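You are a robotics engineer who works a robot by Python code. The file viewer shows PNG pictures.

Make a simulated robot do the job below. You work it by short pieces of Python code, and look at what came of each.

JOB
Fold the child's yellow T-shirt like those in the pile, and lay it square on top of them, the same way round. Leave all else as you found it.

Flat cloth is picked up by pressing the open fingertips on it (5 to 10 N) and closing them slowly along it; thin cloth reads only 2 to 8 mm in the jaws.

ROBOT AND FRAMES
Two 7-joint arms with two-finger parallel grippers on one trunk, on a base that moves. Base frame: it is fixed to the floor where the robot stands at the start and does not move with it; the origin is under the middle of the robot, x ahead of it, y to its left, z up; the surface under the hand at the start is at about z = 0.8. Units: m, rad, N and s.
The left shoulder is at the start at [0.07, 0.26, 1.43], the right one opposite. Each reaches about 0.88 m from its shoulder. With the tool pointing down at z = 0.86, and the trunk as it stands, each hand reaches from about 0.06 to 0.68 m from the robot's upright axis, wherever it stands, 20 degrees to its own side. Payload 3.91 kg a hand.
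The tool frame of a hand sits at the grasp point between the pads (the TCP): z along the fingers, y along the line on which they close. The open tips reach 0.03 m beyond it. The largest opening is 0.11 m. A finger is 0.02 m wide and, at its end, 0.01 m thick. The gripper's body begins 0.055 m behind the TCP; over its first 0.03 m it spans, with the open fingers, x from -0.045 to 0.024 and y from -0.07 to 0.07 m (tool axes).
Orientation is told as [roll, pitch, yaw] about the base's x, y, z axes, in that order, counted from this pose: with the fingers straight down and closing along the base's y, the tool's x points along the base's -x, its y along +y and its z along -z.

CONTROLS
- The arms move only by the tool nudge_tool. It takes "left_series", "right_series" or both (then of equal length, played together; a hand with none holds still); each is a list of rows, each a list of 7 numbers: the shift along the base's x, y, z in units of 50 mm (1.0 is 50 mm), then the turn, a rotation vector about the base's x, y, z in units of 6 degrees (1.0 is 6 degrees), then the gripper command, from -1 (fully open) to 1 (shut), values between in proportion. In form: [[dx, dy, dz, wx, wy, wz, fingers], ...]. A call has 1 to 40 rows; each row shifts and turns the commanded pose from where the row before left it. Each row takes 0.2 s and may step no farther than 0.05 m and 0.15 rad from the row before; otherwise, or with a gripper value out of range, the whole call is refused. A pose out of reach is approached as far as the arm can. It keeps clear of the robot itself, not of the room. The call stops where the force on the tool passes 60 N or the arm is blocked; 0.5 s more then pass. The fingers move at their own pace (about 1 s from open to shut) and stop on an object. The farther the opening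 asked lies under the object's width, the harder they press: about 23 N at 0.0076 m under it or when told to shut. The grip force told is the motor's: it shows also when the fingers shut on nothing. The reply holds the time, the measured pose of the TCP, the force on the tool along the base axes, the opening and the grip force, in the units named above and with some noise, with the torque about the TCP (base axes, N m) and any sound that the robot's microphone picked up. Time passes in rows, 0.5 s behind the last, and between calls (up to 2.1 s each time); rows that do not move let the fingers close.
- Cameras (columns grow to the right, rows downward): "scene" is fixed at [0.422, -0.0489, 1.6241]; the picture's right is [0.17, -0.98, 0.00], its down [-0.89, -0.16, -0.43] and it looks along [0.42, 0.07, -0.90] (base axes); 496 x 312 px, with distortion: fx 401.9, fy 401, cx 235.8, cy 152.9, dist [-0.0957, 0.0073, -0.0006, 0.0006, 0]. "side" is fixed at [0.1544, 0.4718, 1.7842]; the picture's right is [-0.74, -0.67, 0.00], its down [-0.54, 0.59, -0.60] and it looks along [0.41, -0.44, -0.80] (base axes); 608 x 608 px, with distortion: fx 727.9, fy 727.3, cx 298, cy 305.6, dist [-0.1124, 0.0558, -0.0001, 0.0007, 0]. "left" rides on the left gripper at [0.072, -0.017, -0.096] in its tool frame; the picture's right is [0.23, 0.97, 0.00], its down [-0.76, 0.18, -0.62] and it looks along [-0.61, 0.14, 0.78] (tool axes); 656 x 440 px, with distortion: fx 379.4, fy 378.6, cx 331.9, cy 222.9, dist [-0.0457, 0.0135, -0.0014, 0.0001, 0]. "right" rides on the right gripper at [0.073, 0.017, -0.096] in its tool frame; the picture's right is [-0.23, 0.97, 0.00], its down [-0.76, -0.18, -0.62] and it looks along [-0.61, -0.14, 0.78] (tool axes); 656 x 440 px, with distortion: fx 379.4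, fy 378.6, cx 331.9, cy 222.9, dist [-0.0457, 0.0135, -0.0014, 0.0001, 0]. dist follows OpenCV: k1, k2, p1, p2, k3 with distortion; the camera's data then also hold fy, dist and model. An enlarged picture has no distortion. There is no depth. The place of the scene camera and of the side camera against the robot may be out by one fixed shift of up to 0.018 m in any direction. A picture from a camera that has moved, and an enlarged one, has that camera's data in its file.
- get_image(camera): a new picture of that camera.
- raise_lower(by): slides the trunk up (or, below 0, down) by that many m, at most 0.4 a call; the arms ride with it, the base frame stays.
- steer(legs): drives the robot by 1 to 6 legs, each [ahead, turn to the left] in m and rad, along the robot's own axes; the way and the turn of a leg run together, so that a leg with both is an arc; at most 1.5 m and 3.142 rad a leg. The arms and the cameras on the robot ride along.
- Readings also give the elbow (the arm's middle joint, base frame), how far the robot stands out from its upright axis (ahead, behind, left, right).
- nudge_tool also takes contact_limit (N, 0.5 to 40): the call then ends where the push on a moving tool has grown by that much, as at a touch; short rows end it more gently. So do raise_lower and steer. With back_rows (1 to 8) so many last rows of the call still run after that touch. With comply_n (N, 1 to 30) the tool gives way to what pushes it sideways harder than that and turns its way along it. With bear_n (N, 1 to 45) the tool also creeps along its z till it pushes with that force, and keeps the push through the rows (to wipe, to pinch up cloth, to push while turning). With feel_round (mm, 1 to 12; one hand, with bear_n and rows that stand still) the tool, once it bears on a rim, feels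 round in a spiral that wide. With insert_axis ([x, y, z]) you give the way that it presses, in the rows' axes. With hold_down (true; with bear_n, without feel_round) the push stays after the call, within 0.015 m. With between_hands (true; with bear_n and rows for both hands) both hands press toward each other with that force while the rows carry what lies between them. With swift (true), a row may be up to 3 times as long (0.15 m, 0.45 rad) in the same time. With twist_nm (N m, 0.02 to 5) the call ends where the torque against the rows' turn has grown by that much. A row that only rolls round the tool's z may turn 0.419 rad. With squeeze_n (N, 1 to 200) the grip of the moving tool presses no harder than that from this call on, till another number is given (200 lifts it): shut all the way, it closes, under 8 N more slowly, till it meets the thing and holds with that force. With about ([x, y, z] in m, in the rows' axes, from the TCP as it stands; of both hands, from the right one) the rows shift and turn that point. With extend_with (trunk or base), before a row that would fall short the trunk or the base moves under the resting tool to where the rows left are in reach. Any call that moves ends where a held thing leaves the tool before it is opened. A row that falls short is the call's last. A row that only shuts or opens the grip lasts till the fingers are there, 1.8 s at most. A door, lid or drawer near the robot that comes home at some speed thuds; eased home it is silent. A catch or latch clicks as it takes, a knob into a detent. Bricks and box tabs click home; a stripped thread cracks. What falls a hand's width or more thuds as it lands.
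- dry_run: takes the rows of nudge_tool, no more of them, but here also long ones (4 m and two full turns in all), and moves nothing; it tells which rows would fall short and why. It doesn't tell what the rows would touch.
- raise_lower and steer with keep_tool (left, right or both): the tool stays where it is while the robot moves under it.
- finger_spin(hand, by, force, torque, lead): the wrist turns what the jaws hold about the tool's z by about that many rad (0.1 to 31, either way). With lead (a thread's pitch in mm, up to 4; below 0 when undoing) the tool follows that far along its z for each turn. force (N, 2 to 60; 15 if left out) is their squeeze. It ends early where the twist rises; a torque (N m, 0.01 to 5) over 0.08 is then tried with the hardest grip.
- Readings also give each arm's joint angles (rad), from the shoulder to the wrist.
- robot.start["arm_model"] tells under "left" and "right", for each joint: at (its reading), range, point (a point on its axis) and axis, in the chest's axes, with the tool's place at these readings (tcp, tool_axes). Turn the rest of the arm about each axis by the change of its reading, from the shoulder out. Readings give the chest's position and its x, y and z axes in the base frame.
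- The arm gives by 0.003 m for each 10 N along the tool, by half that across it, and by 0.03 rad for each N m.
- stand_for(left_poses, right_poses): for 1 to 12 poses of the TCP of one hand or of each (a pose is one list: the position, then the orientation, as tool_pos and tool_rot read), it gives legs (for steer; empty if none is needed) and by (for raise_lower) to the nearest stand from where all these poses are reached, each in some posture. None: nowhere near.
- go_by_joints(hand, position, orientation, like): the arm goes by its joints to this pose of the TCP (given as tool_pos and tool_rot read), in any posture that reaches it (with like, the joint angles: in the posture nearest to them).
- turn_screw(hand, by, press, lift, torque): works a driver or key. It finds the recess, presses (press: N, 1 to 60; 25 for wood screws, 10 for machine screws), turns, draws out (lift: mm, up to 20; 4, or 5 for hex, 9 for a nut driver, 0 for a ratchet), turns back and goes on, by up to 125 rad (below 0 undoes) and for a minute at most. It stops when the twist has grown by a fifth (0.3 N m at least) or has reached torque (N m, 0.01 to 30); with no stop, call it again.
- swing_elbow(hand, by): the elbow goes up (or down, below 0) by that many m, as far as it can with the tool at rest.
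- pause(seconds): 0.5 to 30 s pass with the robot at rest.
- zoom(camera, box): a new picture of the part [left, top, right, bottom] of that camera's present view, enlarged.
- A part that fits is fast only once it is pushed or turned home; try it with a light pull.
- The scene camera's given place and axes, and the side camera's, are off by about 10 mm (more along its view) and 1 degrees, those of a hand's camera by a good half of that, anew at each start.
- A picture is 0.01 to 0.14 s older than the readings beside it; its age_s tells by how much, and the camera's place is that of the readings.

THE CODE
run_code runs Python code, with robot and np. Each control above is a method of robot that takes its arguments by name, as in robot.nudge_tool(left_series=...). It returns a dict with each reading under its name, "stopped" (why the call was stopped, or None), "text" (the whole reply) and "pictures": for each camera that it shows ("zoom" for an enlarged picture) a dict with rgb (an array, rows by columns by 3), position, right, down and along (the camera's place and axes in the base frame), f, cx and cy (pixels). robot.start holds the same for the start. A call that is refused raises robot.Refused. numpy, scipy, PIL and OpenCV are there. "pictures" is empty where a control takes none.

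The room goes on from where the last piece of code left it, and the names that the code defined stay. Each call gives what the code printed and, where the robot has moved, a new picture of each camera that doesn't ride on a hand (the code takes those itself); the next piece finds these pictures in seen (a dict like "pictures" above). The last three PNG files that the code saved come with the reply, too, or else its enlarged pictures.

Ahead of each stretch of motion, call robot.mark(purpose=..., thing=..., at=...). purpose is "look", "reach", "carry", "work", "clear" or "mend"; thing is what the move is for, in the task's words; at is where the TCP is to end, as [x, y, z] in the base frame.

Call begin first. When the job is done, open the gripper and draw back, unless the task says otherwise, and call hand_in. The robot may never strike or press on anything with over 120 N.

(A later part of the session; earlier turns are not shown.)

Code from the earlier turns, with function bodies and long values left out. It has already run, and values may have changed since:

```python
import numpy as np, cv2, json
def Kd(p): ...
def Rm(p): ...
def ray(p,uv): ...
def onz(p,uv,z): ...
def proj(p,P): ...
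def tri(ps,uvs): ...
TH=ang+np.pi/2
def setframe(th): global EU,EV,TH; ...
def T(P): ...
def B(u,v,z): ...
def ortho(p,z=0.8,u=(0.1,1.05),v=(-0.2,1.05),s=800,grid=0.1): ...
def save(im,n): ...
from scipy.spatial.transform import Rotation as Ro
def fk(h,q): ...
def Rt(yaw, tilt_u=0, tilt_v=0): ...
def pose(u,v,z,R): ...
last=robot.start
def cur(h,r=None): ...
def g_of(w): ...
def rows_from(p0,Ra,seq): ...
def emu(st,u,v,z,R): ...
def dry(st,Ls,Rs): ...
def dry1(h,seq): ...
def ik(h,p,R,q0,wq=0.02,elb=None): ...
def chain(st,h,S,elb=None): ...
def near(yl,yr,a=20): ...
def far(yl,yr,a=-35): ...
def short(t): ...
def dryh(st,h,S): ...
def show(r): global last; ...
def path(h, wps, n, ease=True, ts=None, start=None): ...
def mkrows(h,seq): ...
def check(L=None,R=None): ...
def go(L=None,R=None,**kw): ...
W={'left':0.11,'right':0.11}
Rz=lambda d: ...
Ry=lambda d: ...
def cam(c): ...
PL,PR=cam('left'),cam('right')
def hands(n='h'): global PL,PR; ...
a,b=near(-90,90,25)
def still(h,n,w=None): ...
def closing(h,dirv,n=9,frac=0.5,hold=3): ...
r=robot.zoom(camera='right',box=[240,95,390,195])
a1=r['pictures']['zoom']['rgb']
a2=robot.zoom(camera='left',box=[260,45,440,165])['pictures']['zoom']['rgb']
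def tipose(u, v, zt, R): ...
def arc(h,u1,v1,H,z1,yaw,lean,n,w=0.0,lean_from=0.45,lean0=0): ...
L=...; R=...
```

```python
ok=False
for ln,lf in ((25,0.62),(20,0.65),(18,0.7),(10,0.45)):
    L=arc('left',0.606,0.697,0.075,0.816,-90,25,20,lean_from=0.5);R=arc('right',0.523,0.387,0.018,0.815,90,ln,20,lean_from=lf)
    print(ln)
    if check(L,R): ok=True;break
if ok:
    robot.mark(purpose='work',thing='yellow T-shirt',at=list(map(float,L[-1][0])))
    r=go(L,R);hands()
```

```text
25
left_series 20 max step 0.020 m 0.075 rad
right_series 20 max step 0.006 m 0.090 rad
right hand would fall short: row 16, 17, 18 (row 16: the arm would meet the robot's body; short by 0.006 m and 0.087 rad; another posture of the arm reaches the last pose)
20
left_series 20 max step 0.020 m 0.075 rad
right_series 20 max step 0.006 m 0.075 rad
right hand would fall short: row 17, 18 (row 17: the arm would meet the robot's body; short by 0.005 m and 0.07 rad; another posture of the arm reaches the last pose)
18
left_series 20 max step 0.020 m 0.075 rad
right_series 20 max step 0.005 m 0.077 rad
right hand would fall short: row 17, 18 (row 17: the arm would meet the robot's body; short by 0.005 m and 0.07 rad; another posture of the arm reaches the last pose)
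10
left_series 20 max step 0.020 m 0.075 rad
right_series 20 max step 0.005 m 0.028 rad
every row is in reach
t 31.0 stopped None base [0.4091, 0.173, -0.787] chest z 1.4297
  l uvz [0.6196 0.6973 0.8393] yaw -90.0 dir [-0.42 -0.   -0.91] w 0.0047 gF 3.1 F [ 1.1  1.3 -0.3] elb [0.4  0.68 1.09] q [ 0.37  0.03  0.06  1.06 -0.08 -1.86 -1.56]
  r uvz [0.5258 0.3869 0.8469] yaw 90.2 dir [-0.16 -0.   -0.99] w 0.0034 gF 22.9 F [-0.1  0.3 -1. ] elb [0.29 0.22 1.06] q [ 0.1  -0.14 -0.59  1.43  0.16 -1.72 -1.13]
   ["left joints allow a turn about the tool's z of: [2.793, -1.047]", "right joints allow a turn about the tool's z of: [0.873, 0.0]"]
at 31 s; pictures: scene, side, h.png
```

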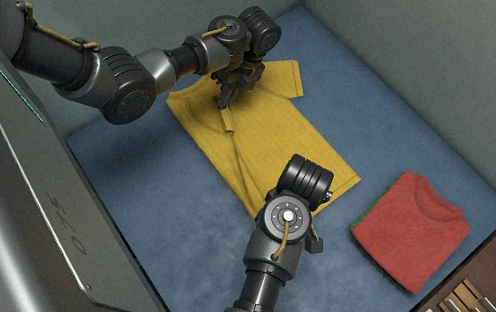

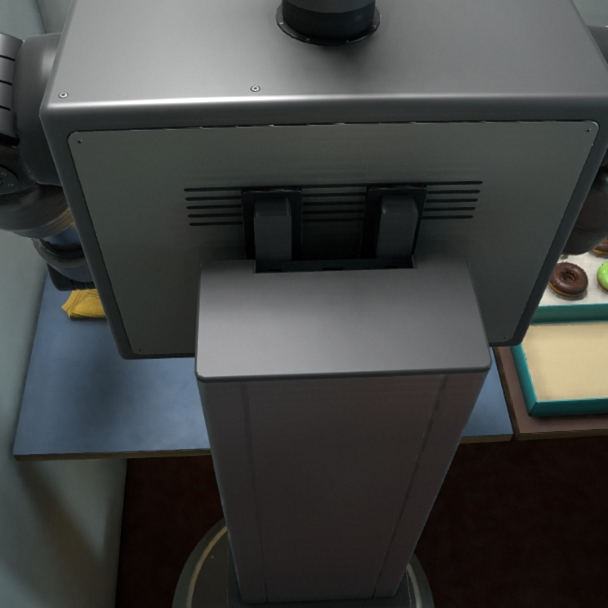

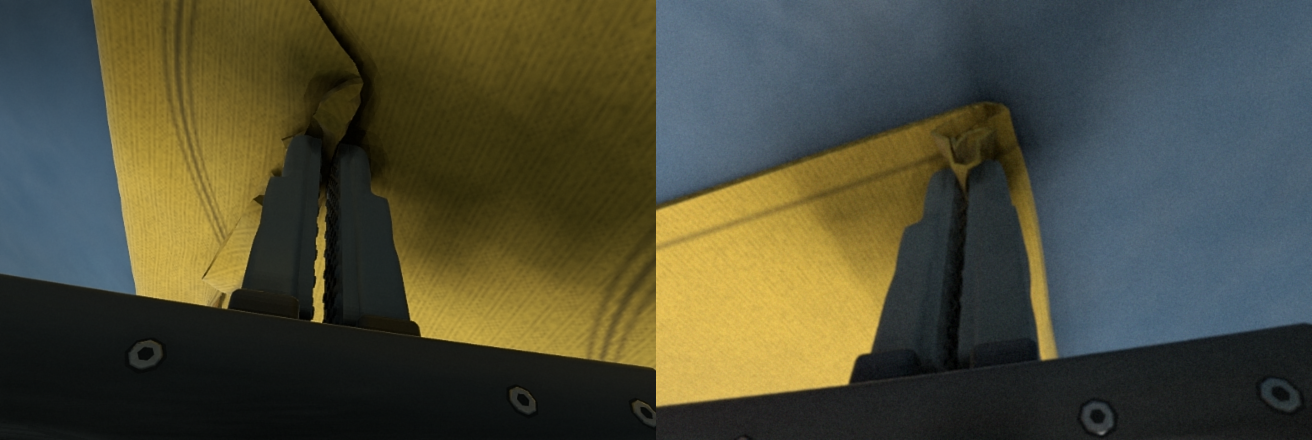

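```python
def scene_ortho(n='o1',z=0.806,u=(0.36,0.90),v=(0.30,0.86),s=1500,box=[130,40,400,280],grid=0.05):
    global ZS
    ZS=robot.zoom(camera='scene',box=box)['pictures']['zoom']
    im=ortho(ZS,z=z,u=u,v=v,s=s,grid=grid);save(im,n);return im
scene_ortho()
ZZ=robot.zoom(camera='scene',box=[160,80,310,230])['pictures']['zoom'];save(cv2.resize(ZZ['rgb'],None,fx=2,fy=2,interpolation=cv2.INTER_CUBIC),'z0')
save(np.hstack([ortho(PL,z=0.806,u=(0.44,0.72),v=(0.55,0.83),s=2100,grid=0.02),ortho(PR,z=0.806,u=(0.42,0.70),v=(0.32,0.60),s=2100,grid=0.02)]),'o2')
```

```text
at 31 s; pictures: o1.png, z0.png, o2.png
```

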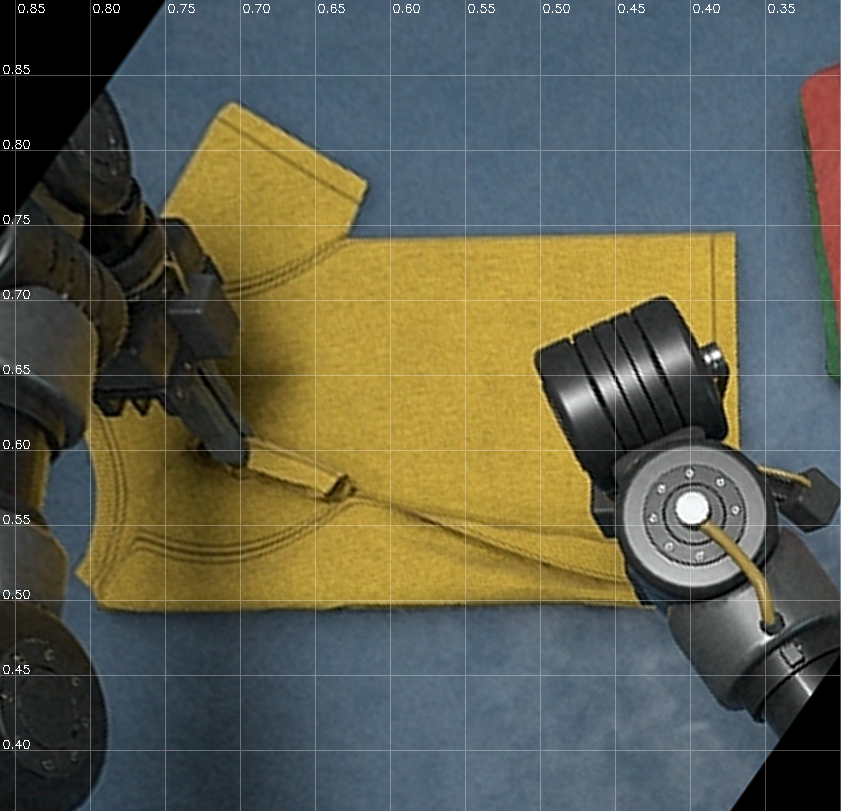

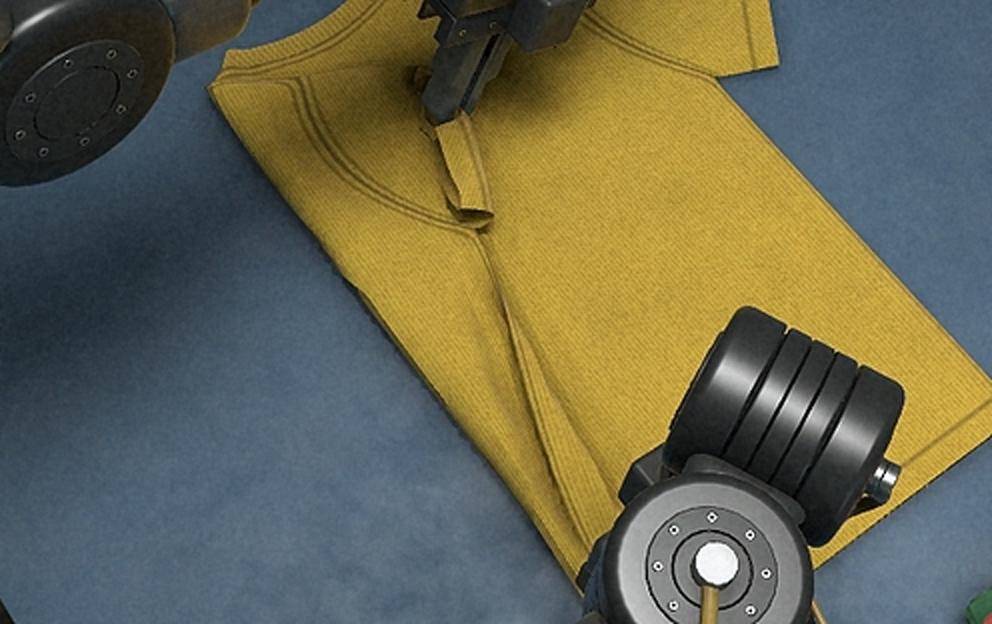

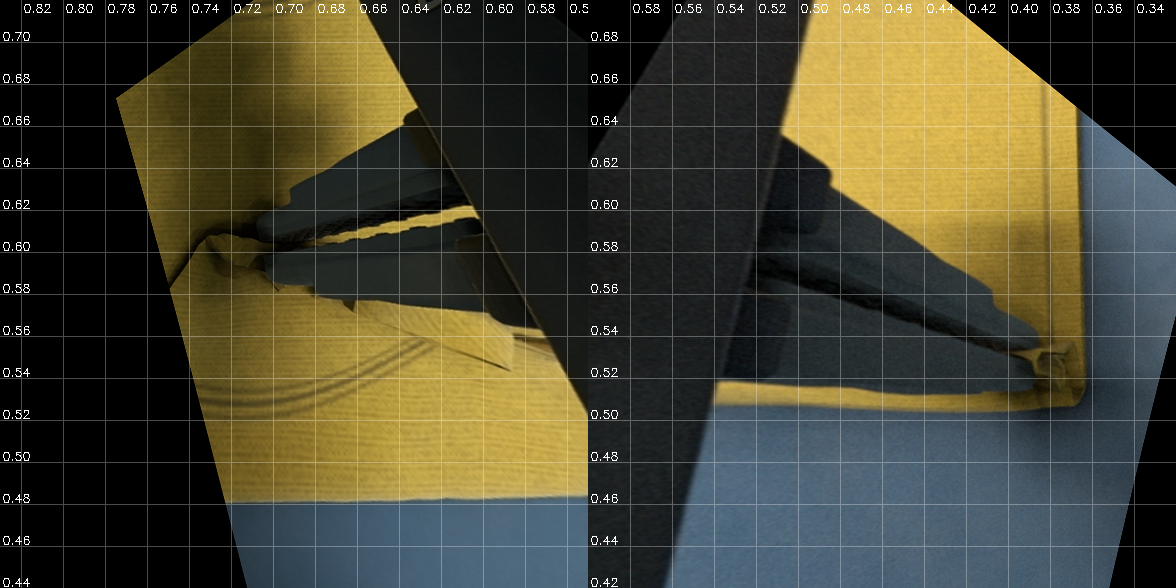

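```python
def tip(h):
    p,R=cur(h);return T(p-R.apply([0,0,0.03]))
def seq_tip(h,wps,n,**kw):
    return path(h,[(*tipose(u,v,z,R),w) for u,v,z,R,w in wps],n,**kw)
def release(h,sg,yaw,lean,zb,sweep):
    t=tip(h);R=Rt(yaw,lean)
    S=[(0.0,t[2]-0.001,0.010),(0.003,(t[2]+zb)/2,0.016),(0.010,zb,0.022),(0.020,zb,0.028),(0.020+sweep*0.35,zb,0.032),(0.020+sweep*0.7,zb,0.032),(0.020+sweep,zb+0.002,0.032)]
    return [(*tipose(t[0]+sg*du,t[1],z,R),w) for du,z,w in S]
L=release('left',1,-90,22,0.812,0.035);R=release('right',1,90,8,0.811,0.045)
L+=path('left',[(B(0.715,0.698,0.875),Rt(-90,6),0.032),(B(0.80,0.70,0.93),Rt(-90),0.032)],9,start=L[-1])
R+=path('right',[(B(0.65,0.386,0.875),Rt(90,0),0.032),(B(0.725,0.386,0.93),Rt(90),0.032)],9,start=R[-1])
if check(L,R):
    robot.mark(purpose='clear',thing='yellow T-shirt',at=list(map(float,L[-1][0])))
    r=go(L,R);hands();scene_ortho()
```

```text
left_series 16 max step 0.025 m 0.081 rad
right_series 16 max step 0.023 m 0.045 rad
right hand would fall short: row 3, 4, 5, 6, 7, 12, 13, 14, 15, 16 (row 3: the arm would meet the robot's body; short by 0.004 m and 0.0 rad; another posture of the arm reaches the last pose)
at 31 s; pictures: scene, side
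```

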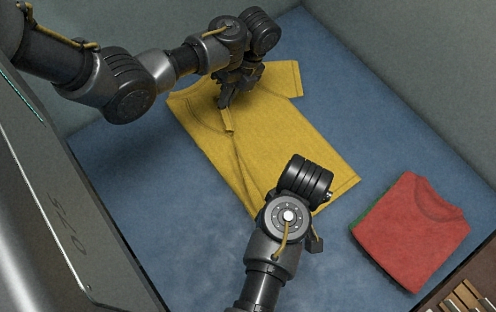

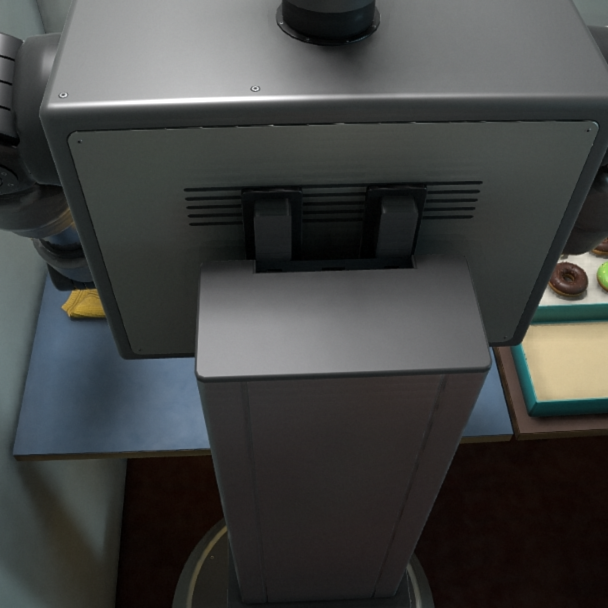

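```python
def release(h,sg,yaw,lean0,lean1,zb,sweep):
    t=tip(h)
    S=[(0.0,t[2]-0.001,0.010),(0.003,(t[2]+zb)/2,0.016),(0.010,zb,0.022),(0.020,zb,0.028),(0.020+sweep*0.35,zb,0.032),(0.020+sweep*0.7,zb,0.032),(0.020+sweep,zb+0.002,0.032)]
    ln=np.linspace(lean0,lean1,len(S)+1)[1:]
    return [(*tipose(t[0]+sg*du,t[1],z,Rt(yaw,l)),w) for (du,z,w),l in zip(S,ln)]
for l1 in (0,-4,-8):
  for end in ((0.66,0.386,0.93),(0.725,0.386,0.93),(0.69,0.36,0.93)):
    R=release('right',1,90,8,l1,0.811,0.045)
    R+=path('right',[(B(*end),Rt(90,0),0.032)],9,start=R[-1])
    print(l1,end,short(robot.dry_run(right_series=mkrows('right',R))['text']))
# far fold seen from other stands, emulated in the present robot frame
def emu2(st,u,v,z,R):
    su,sv,sh,cz=st;b=last['robot x, y, heading']
    Q=Ro.from_euler('z',b[2]-(TH+np.radians(sh)))
    return Q.apply(B(u-su,v-sv,0))+np.array([b[0],b[1],z+last['chest position'][2]-cz]),Q*R
def dryh(st,h,S): return short(dry1(h,[(*emu2(st,*s),0) for s in S]))
def far(a=-35):
    return [(0.80,0.70,0.86,Rt(-90)),(0.80,0.70,0.83,Rt(-90)),(0.75,0.70,0.89,Rt(-90,a/4)),(0.67,0.70,0.91,Rt(-90,a/2)),(0.52,0.70,0.84,Rt(-90,a))],[(0.725,0.385,0.86,Rt(90)),(0.725,0.385,0.83,Rt(90)),(0.69,0.385,0.86,Rt(90,a/4)),(0.66,0.385,0.86,Rt(90,a/2)),(0.61,0.385,0.84,Rt(90,a))]
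for st in [(0.167,0.412,0,1.36),(0.167,0.412,0,1.31),(0.167,0.412,10,1.33),(0.167,0.412,15,1.31),(0.2,0.415,15,1.34)]:
    a,b=far();print(st,dryh(st,'left',a),'|',dryh(st,'right',b))
```

```text
0 (0.66, 0.386, 0.93) right hand would fall short: row 13, 14, 15, 16 (row 13: the arm would meet the robot's body; short by 0.006 m and 0.0 rad; another posture of the arm reaches the last pose)
0 (0.725, 0.386, 0.93) every row is in reach
0 (0.69, 0.36, 0.93) every row is in reach
-4 (0.66, 0.386, 0.93) every row is in reach
-4 (0.725, 0.386, 0.93) every row is in reach
-4 (0.69, 0.36, 0.93) every row is in reach
-8 (0.66, 0.386, 0.93) every row is in reach
-8 (0.725, 0.386, 0.93) every row is in reach
-8 (0.69, 0.36, 0.93) every row is in reach
(0.167, 0.412, 0, 1.36) every row is in reach | right hand would fall short: row 1, 2, 3 (row 1: the arm would meet the robot's body; short by 0.216 m and 0.157 rad; another posture of the arm reaches the last pose)
(0.167, 0.412, 0, 1.31) left hand would fall short: row 5 (row 5: the arm would meet the robot's body; short by 0.041 m and 0.07 rad; another posture of the arm reaches the last pose) | right hand would fall short: row 1, 2, 3 (row 1: the arm would meet the robot's body; short by 0.239 m and 0.157 rad; another posture of the arm reaches the last pose)
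(0.167, 0.412, 10, 1.33) every row is in reach | every row is in reach
(0.167, 0.412, 15, 1.31) left hand would fall short: row 2 (row 2: the arm is stretched; short by 0.019 m and 0.0 rad; another posture of the arm reaches the last pose) | every row is in reach
(0.2, 0.415, 15, 1.34) every row is in reach | every row is in reach
at 31 s; pictures: scene, side
```

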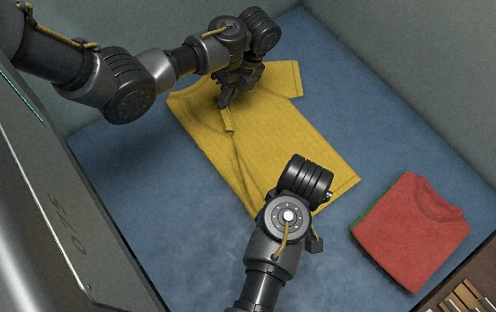

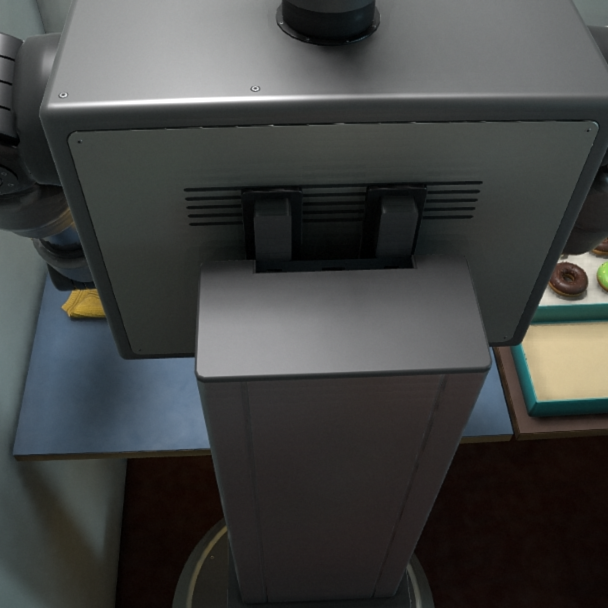

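```python
L=release('left',1,-90,25,14,0.812,0.035);R=release('right',1,90,8,-4,0.811,0.045)
L+=path('left',[(B(0.715,0.698,0.872),Rt(-90,2),0.032),(B(0.803,0.70,0.925),Rt(-90),0.032)],9,start=L[-1])
R+=path('right',[(B(0.65,0.386,0.875),Rt(90,-5),0.032),(B(0.725,0.386,0.925),Rt(90),0.032)],9,start=R[-1])
if check(L,R):
    robot.mark(purpose='clear',thing='yellow T-shirt',at=list(map(float,L[-1][0])))
    r=go(L,R);hands();scene_ortho()
```

```text
left_series 16 max step 0.023 m 0.064 rad
right_series 16 max step 0.024 m 0.053 rad
every row is in reach
t 35.5 stopped None base [0.4091, 0.173, -0.787] chest z 1.4303
  l uvz [0.8025 0.7002 0.9247] yaw -89.9 dir [-0. -0. -1.] w 0.0316 gF 0.0 F [ 1.6  1.1 -2. ] elb [0.49 0.69 1.16] q [ 0.68  0.04  0.05  0.86 -0.11 -1.54 -1.53]
  r uvz [0.7244 0.3857 0.9251] yaw 90.0 dir [-0.    0.01 -1.  ] w 0.0324 gF 0.1 F [-0.1  0.3 -1.3] elb [0.45 0.25 1.13] q [ 0.55 -0.22 -0.31  1.02 -0.37 -1.61 -0.82]
   ["left joints allow a turn about the tool's z of: [2.618, -5.934]", "right joints allow a turn about the tool's z of: [0.175, -4.363]"]
at 36 s; pictures: scene, side, h.png, o1.png
```

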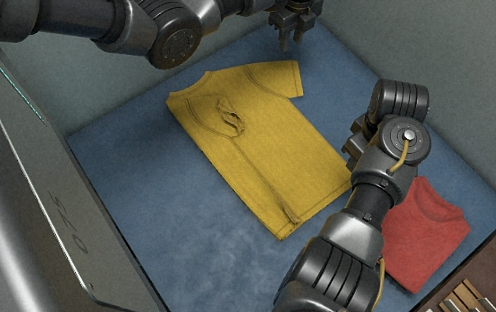

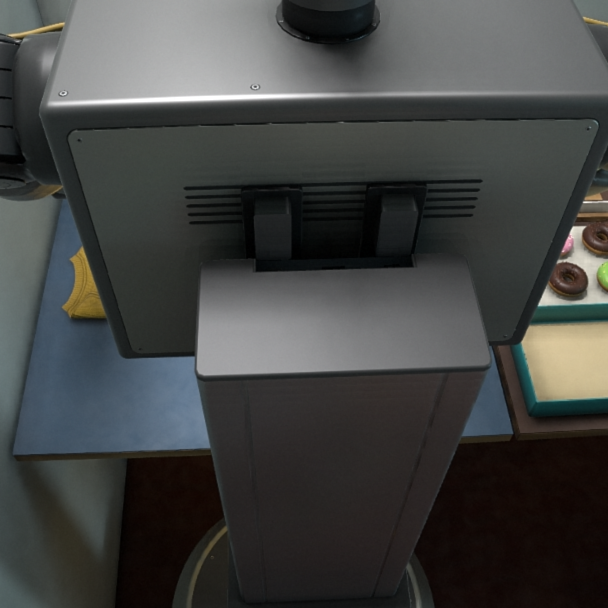

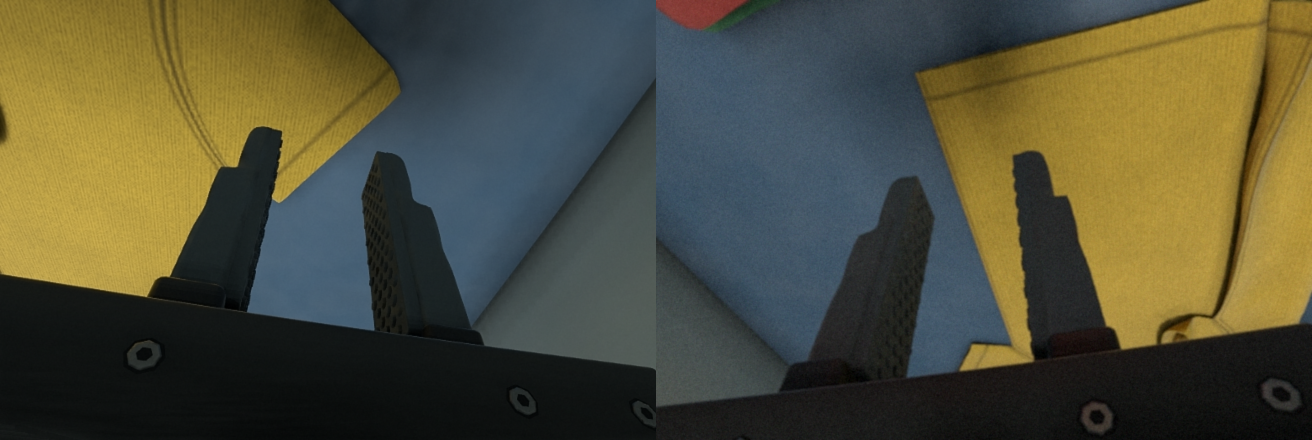

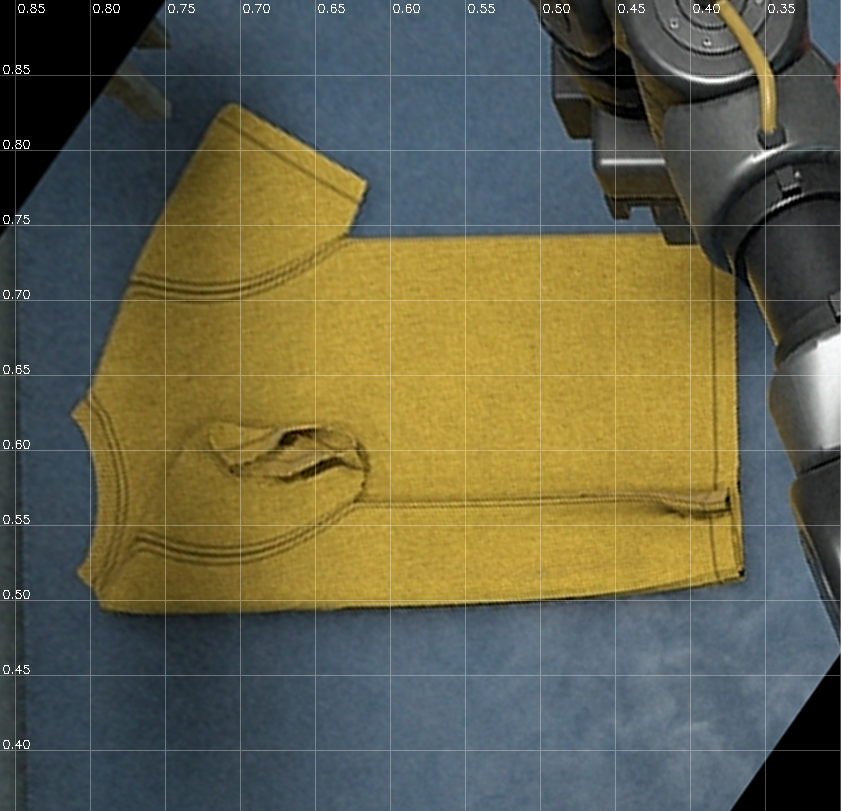

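```python
ZZ=robot.zoom(camera='scene',box=[185,80,275,150])['pictures']['zoom'];save(cv2.resize(ZZ['rgb'],None,fx=2,fy=2,interpolation=cv2.INTER_CUBIC),'z0')
ZZ=robot.zoom(camera='right',box=[440,200,656,360])['pictures']['zoom'];save(ZZ['rgb'],'z1')
save(np.hstack([ortho(PL,z=0.803,u=(0.60,0.90),v=(0.50,0.80),s=2000,grid=0.02),ortho(PR,z=0.803,u=(0.48,0.78),v=(0.33,0.63),s=2000,grid=0.02)]),'o2')
```

```text
at 36 s; pictures: z0.png, z1.png, o2.png
```

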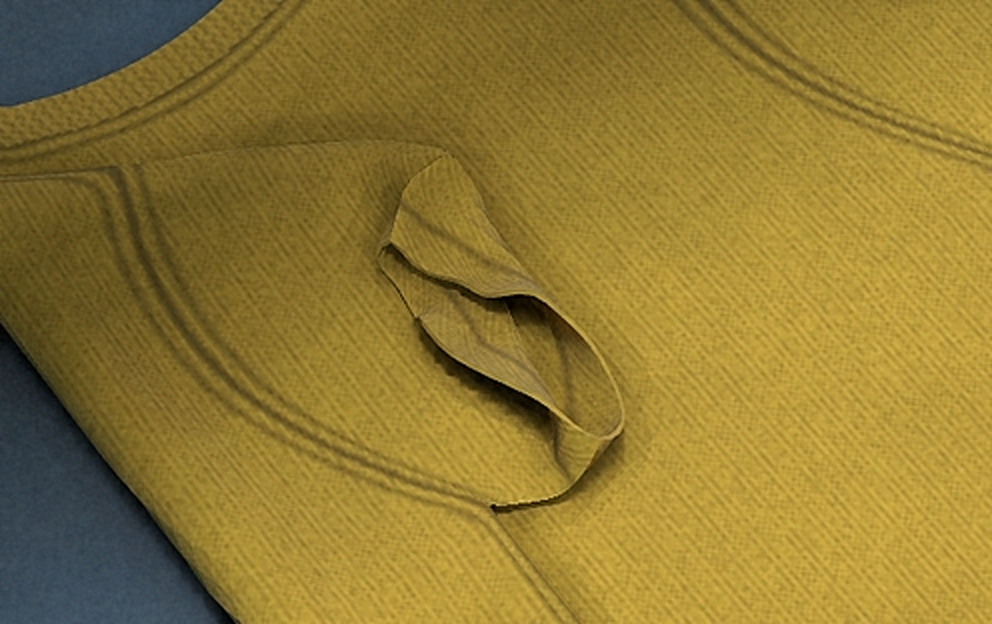

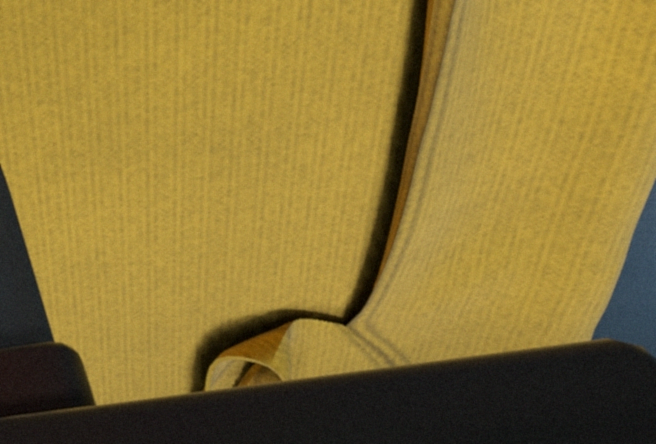

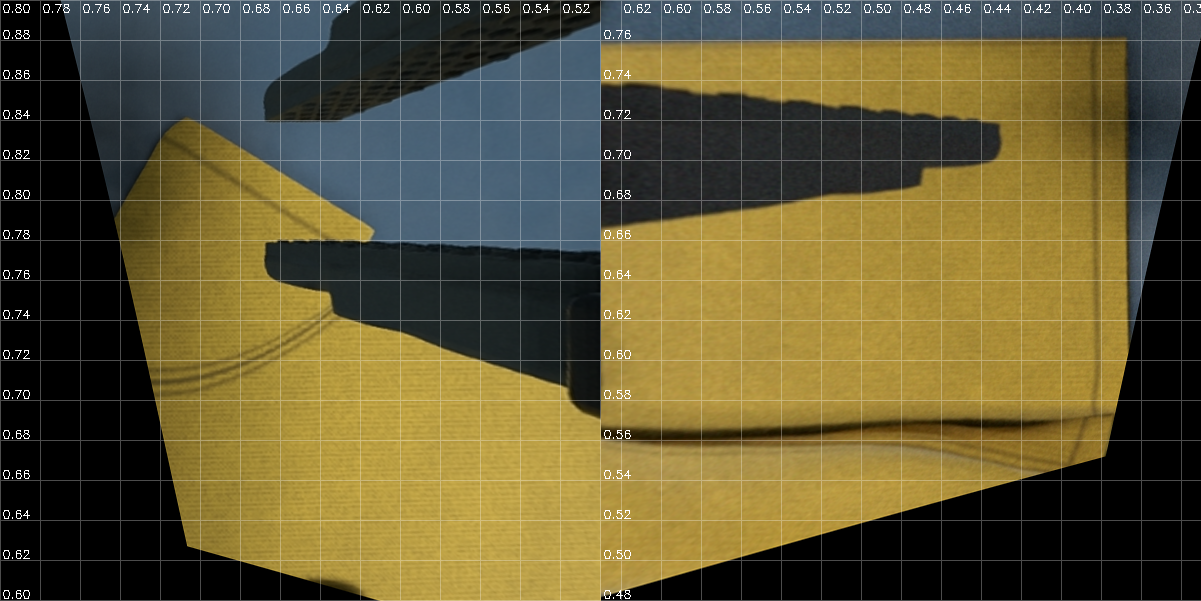

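```python
robot.mark(purpose='reach',thing='yellow T-shirt',at=list(map(float,B(0.815,0.70,0.833))))
r=show(robot.raise_lower(by=-0.068))
hands()
save(np.hstack([ortho(PL,z=0.803,u=(0.66,0.90),v=(0.56,0.80),s=2500,grid=0.02),ortho(PR,z=0.803,u=(0.58,0.82),v=(0.31,0.55),s=2500,grid=0.02)]),'o2')
for h,S in (('left',[(0.815,0.70,0.83,Rt(-90)),(0.77,0.70,0.89,Rt(-90,-8)),(0.68,0.70,0.91,Rt(-90,-22)),(0.525,0.70,0.845,Rt(-90,-45))]),('right',[(0.733,0.386,0.83,Rt(90)),(0.70,0.386,0.855,Rt(90,-8)),(0.66,0.386,0.86,Rt(90,-22)),(0.61,0.386,0.84,Rt(90,-45))])):
    print(short(dry1(h,[(B(*s[:3]),s[3],0) for s in S])))
```

```text
t 36.9 stopped None base [0.4091, 0.173, -0.787] chest z 1.362
  l uvz [0.803  0.7005 0.8577] yaw -90.0 dir [-0. -0. -1.] w 0.0316 gF 0.1 F [ 1.7  0.8 -1.9] elb [0.49 0.69 1.09] q [ 0.68  0.04  0.05  0.87 -0.06 -1.55 -1.57]
  r uvz [0.7246 0.3857 0.8571] yaw 89.9 dir [-0.    0.01 -1.  ] w 0.0324 gF 0.0 F [-0.1  0.3 -1.6] elb [0.45 0.24 1.07] q [ 0.56 -0.22 -0.3   1.01 -0.41 -1.61 -0.79]
every row is in reach
every row is in reach
at 37 s; pictures: scene, side, h.png, o2.png
```

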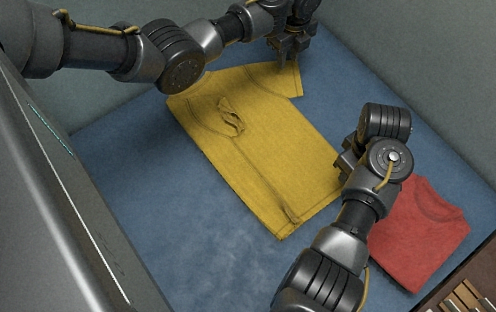

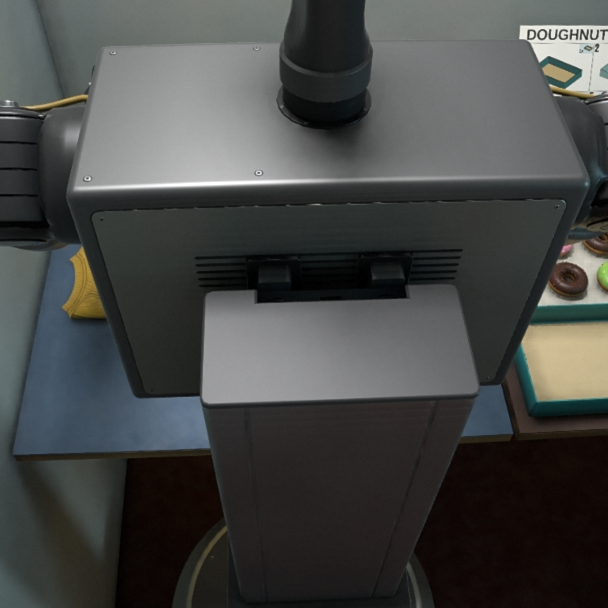

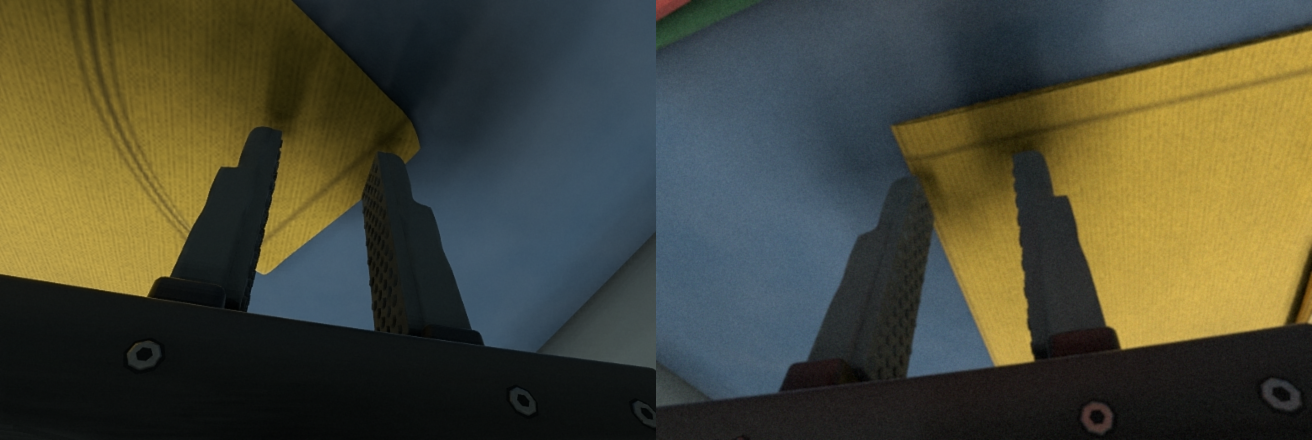

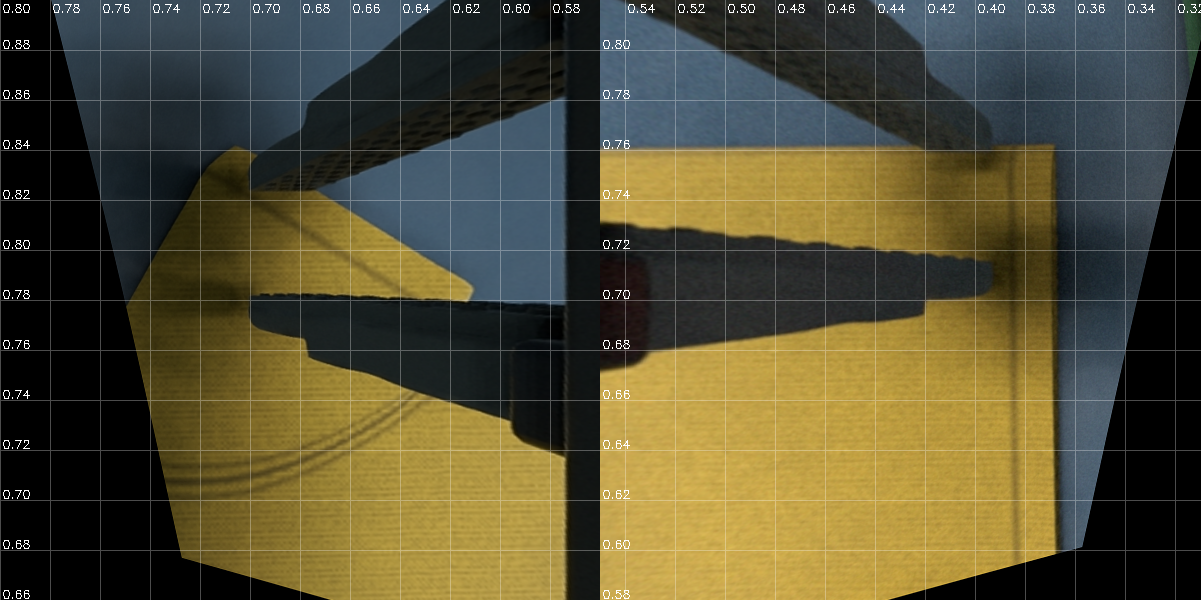

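```python
L=path('left',[(B(0.817,0.702,0.838),Rt(-90),0.028)],4)
R=path('right',[(B(0.731,0.386,0.838),Rt(90),0.028)],4)
r=go(L,R)
r=go(still('left',4),still('right',4),bear_n=6)
hands('h0')
robot.mark(purpose='work',thing='yellow T-shirt',at=list(map(float,B(0.806,0.702,0.832))))
r=go(closing('left',-EU,n=6,hold=3),closing('right',-EU,n=6,hold=3),bear_n=6)
hands()
```

```text
t 38.1 stopped None base [0.4091, 0.173, -0.787] chest z 1.362
  l uvz [0.817  0.702  0.8372] yaw -89.9 dir [ 0.  0. -1.] w 0.0286 gF 0.1 F [ 1.4  1.1 -1.9] elb [0.52 0.69 1.11] q [ 0.76  0.04  0.03  0.65 -0.05 -1.4  -1.57]
  r uvz [0.7307 0.3865 0.8379] yaw 89.9 dir [ 0. -0. -1.] w 0.0283 gF 0.0 F [-0.5  0.2 -1.2] elb [0.46 0.24 1.07] q [ 0.59 -0.22 -0.35  0.91 -0.38 -1.52 -0.78]
   ["left joints allow a turn about the tool's z of: [2.094, -5.411]", "right joints allow a turn about the tool's z of: [0.349, -4.363]"]
t 39.3 stopped None base [0.4091, 0.173, -0.787] chest z 1.3622
  l uvz [0.8168 0.7017 0.8323] yaw -89.9 dir [ 0.01  0.   -1.  ] w 0.0274 gF 0.1 F [2.3 1.1 5.6] elb [0.52 0.69 1.11] q [ 0.77  0.04  0.03  0.6  -0.05 -1.37 -1.57]
  r uvz [0.7304 0.386  0.8323] yaw 89.9 dir [ 0. -0. -1.] w 0.0285 gF 0.4 F [-1.8 -0.4  6.9] elb [0.47 0.24 1.08] q [ 0.6  -0.21 -0.35  0.87 -0.38 -1.49 -0.78]
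   ["left joints allow a turn about the tool's z of: [2.094, -5.236]", "right joints allow a turn about the tool's z of: [0.349, -4.363]"]
t 46.2 stopped None base [0.4091, 0.173, -0.787] chest z 1.3621
  l uvz [0.8066 0.7015 0.8324] yaw -89.9 dir [ 0.01  0.01 -1.  ] w 0.0 gF 18.2 F [3.3 1.7 4.8] elb [0.5  0.69 1.1 ] q [ 0.71  0.04  0.03  0.71 -0.06 -1.42 -1.56]
  r uvz [0.7207 0.3866 0.8322] yaw 90.0 dir [ 0.   -0.01 -1.  ] w 0.0055 gF 4.6 F [ 0.9 -1.1  8.1] elb [0.46 0.24 1.07] q [ 0.56 -0.21 -0.36  0.93 -0.38 -1.52 -0.77]
   ["left joints allow a turn about the tool's z of: [2.269, -5.411]", "right joints allow a turn about the tool's z of: [0.349, -4.363]"]
at 46 s; pictures: scene, side, h0.png, h.png
```

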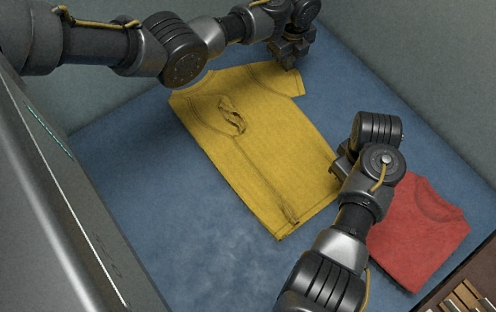

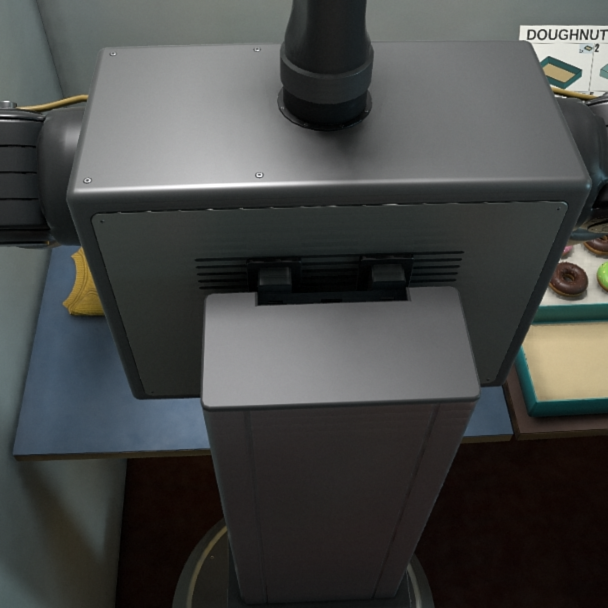

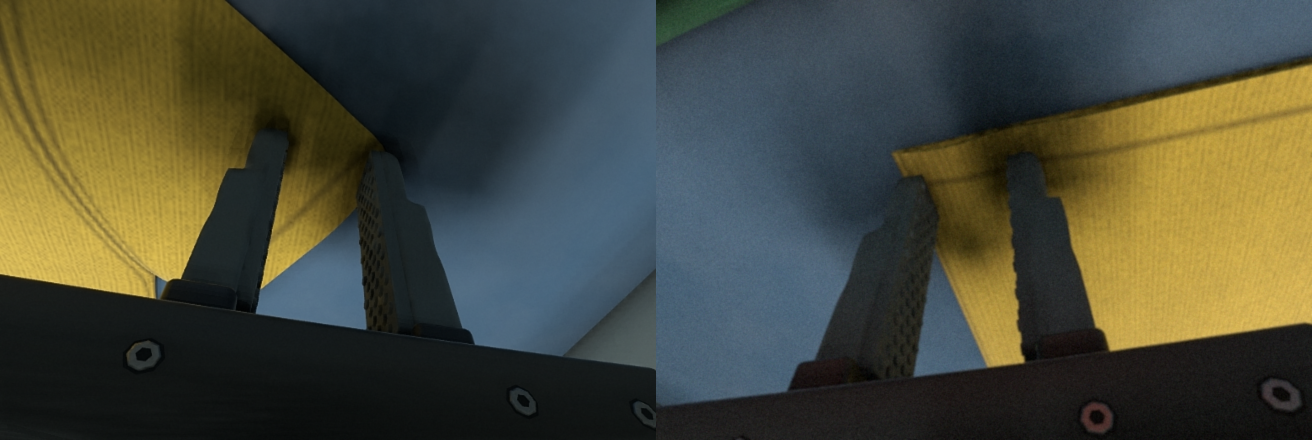

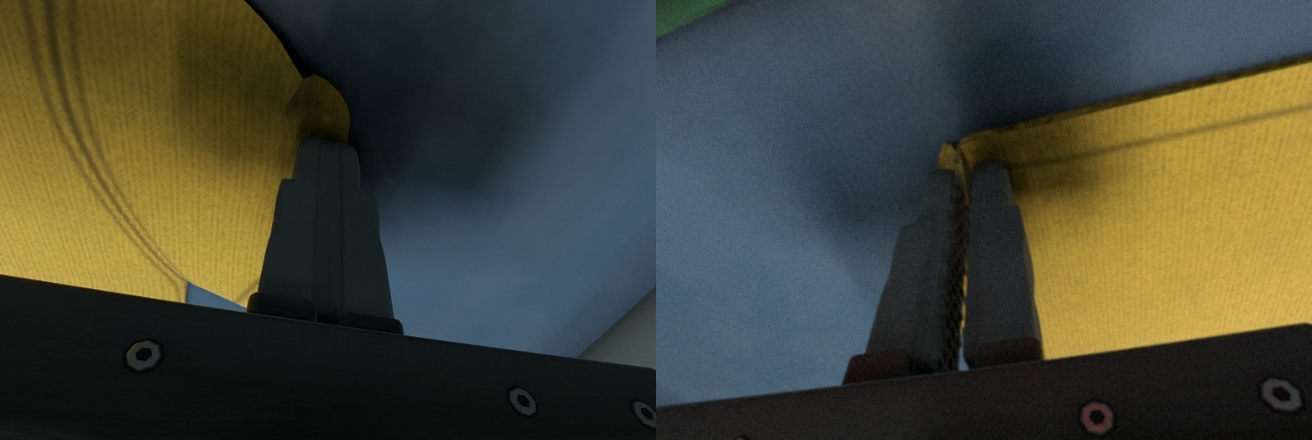

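```python
a1=robot.zoom(camera='right',box=[240,105,390,205])['pictures']['zoom']['rgb']
a2=robot.zoom(camera='left',box=[240,60,400,170])['pictures']['zoom']['rgb']
save((255*(np.hstack([a2,a1])/255.)**0.55).astype(np.uint8),'z0')
ZZ=robot.zoom(camera='scene',box=[245,35,330,105])['pictures']['zoom'];save(cv2.resize(ZZ['rgb'],None,fx=2,fy=2,interpolation=cv2.INTER_CUBIC),'z1')
_=scene_ortho()
```

```text
at 46 s; pictures: z0.png, z1.png, o1.png
```

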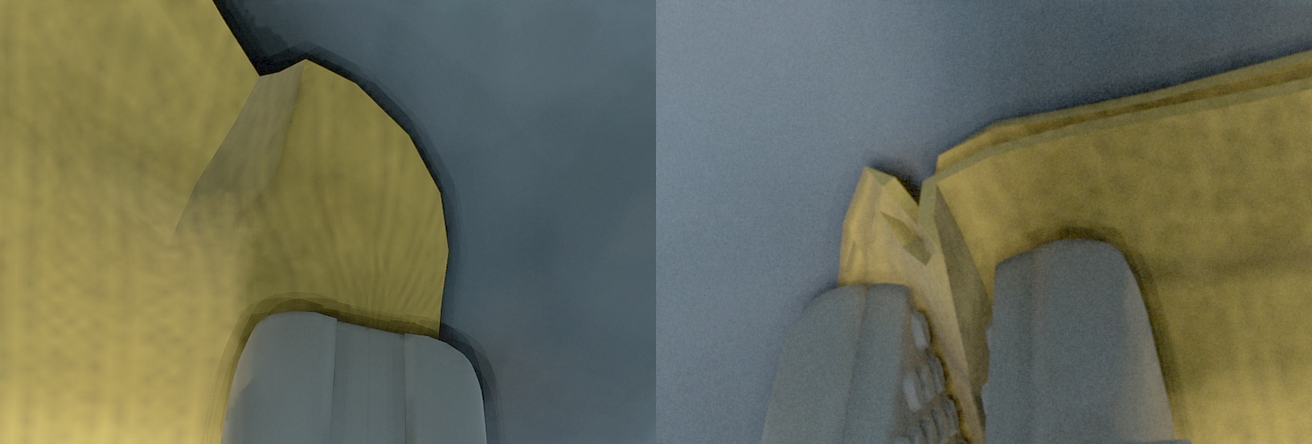

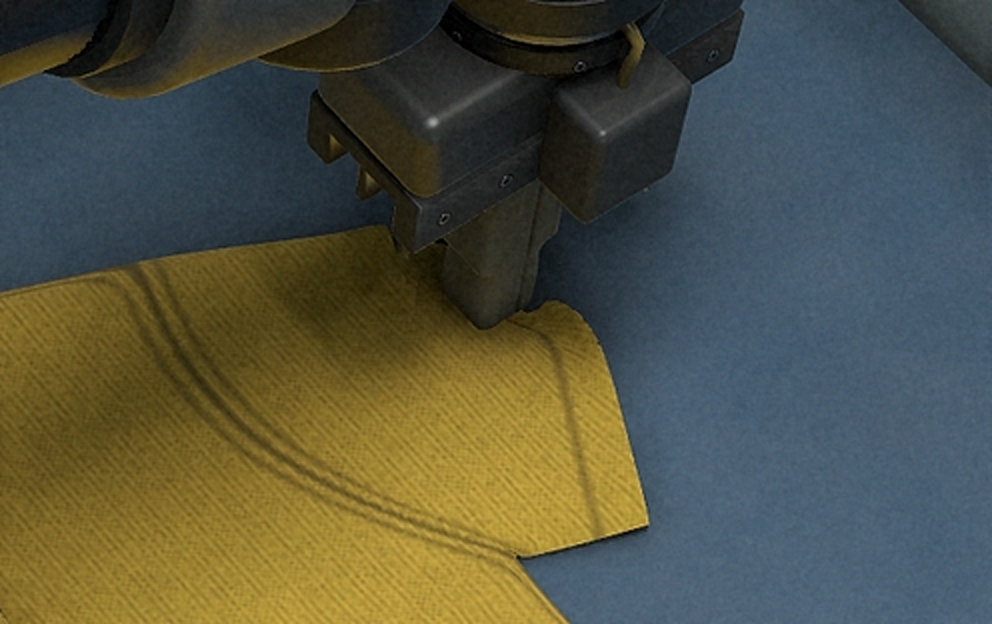

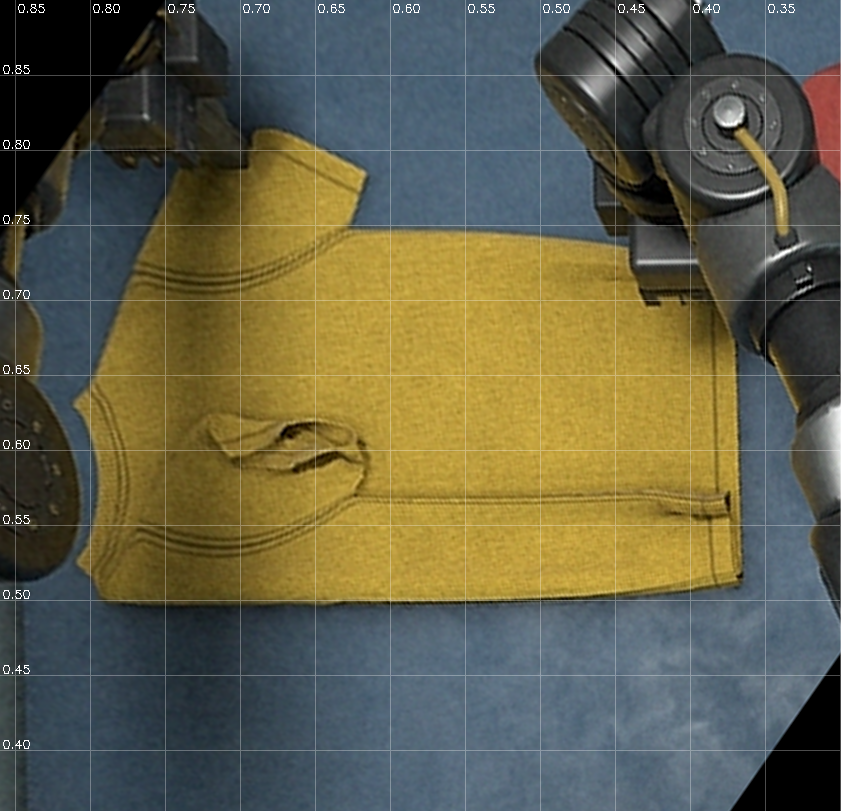

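```python
robot.mark(purpose='mend',thing='yellow T-shirt',at=list(map(float,B(0.80,0.698,0.846))))
L=[(B(0.8066,0.7015,0.839),Rt(-90),0.0),(B(0.805,0.700,0.845),Rt(-90),0.015),(B(0.802,0.698,0.847),Rt(-90),0.042),(B(0.801,0.698,0.847),Rt(-90),0.042)]
r=go(L,None);hands()
save(ortho(PL,z=0.803,u=(0.66,0.90),v=(0.56,0.80),s=2500,grid=0.02),'o2')
```

```text
t 47.8 stopped None base [0.4091, 0.173, -0.787] chest z 1.3621
  l uvz [0.8004 0.6983 0.8424] yaw -89.9 dir [-0.01 -0.   -1.  ] w 0.0423 gF 0.1 F [ 1.3  1.1 -1.7] elb [0.5  0.69 1.09] q [ 0.69  0.04  0.04  0.8  -0.07 -1.5  -1.55]
  r uvz [0.7208 0.3866 0.8322] yaw 90.0 dir [ 0.   -0.01 -1.  ] w 0.0055 gF 5.1 F [-0.1 -1.   8.9] elb [0.46 0.24 1.07] q [ 0.56 -0.21 -0.36  0.93 -0.38 -1.52 -0.77]
   ["left joints allow a turn about the tool's z of: [2.443, -5.76]"]
at 48 s; pictures: scene, side, h.png, o2.png
```

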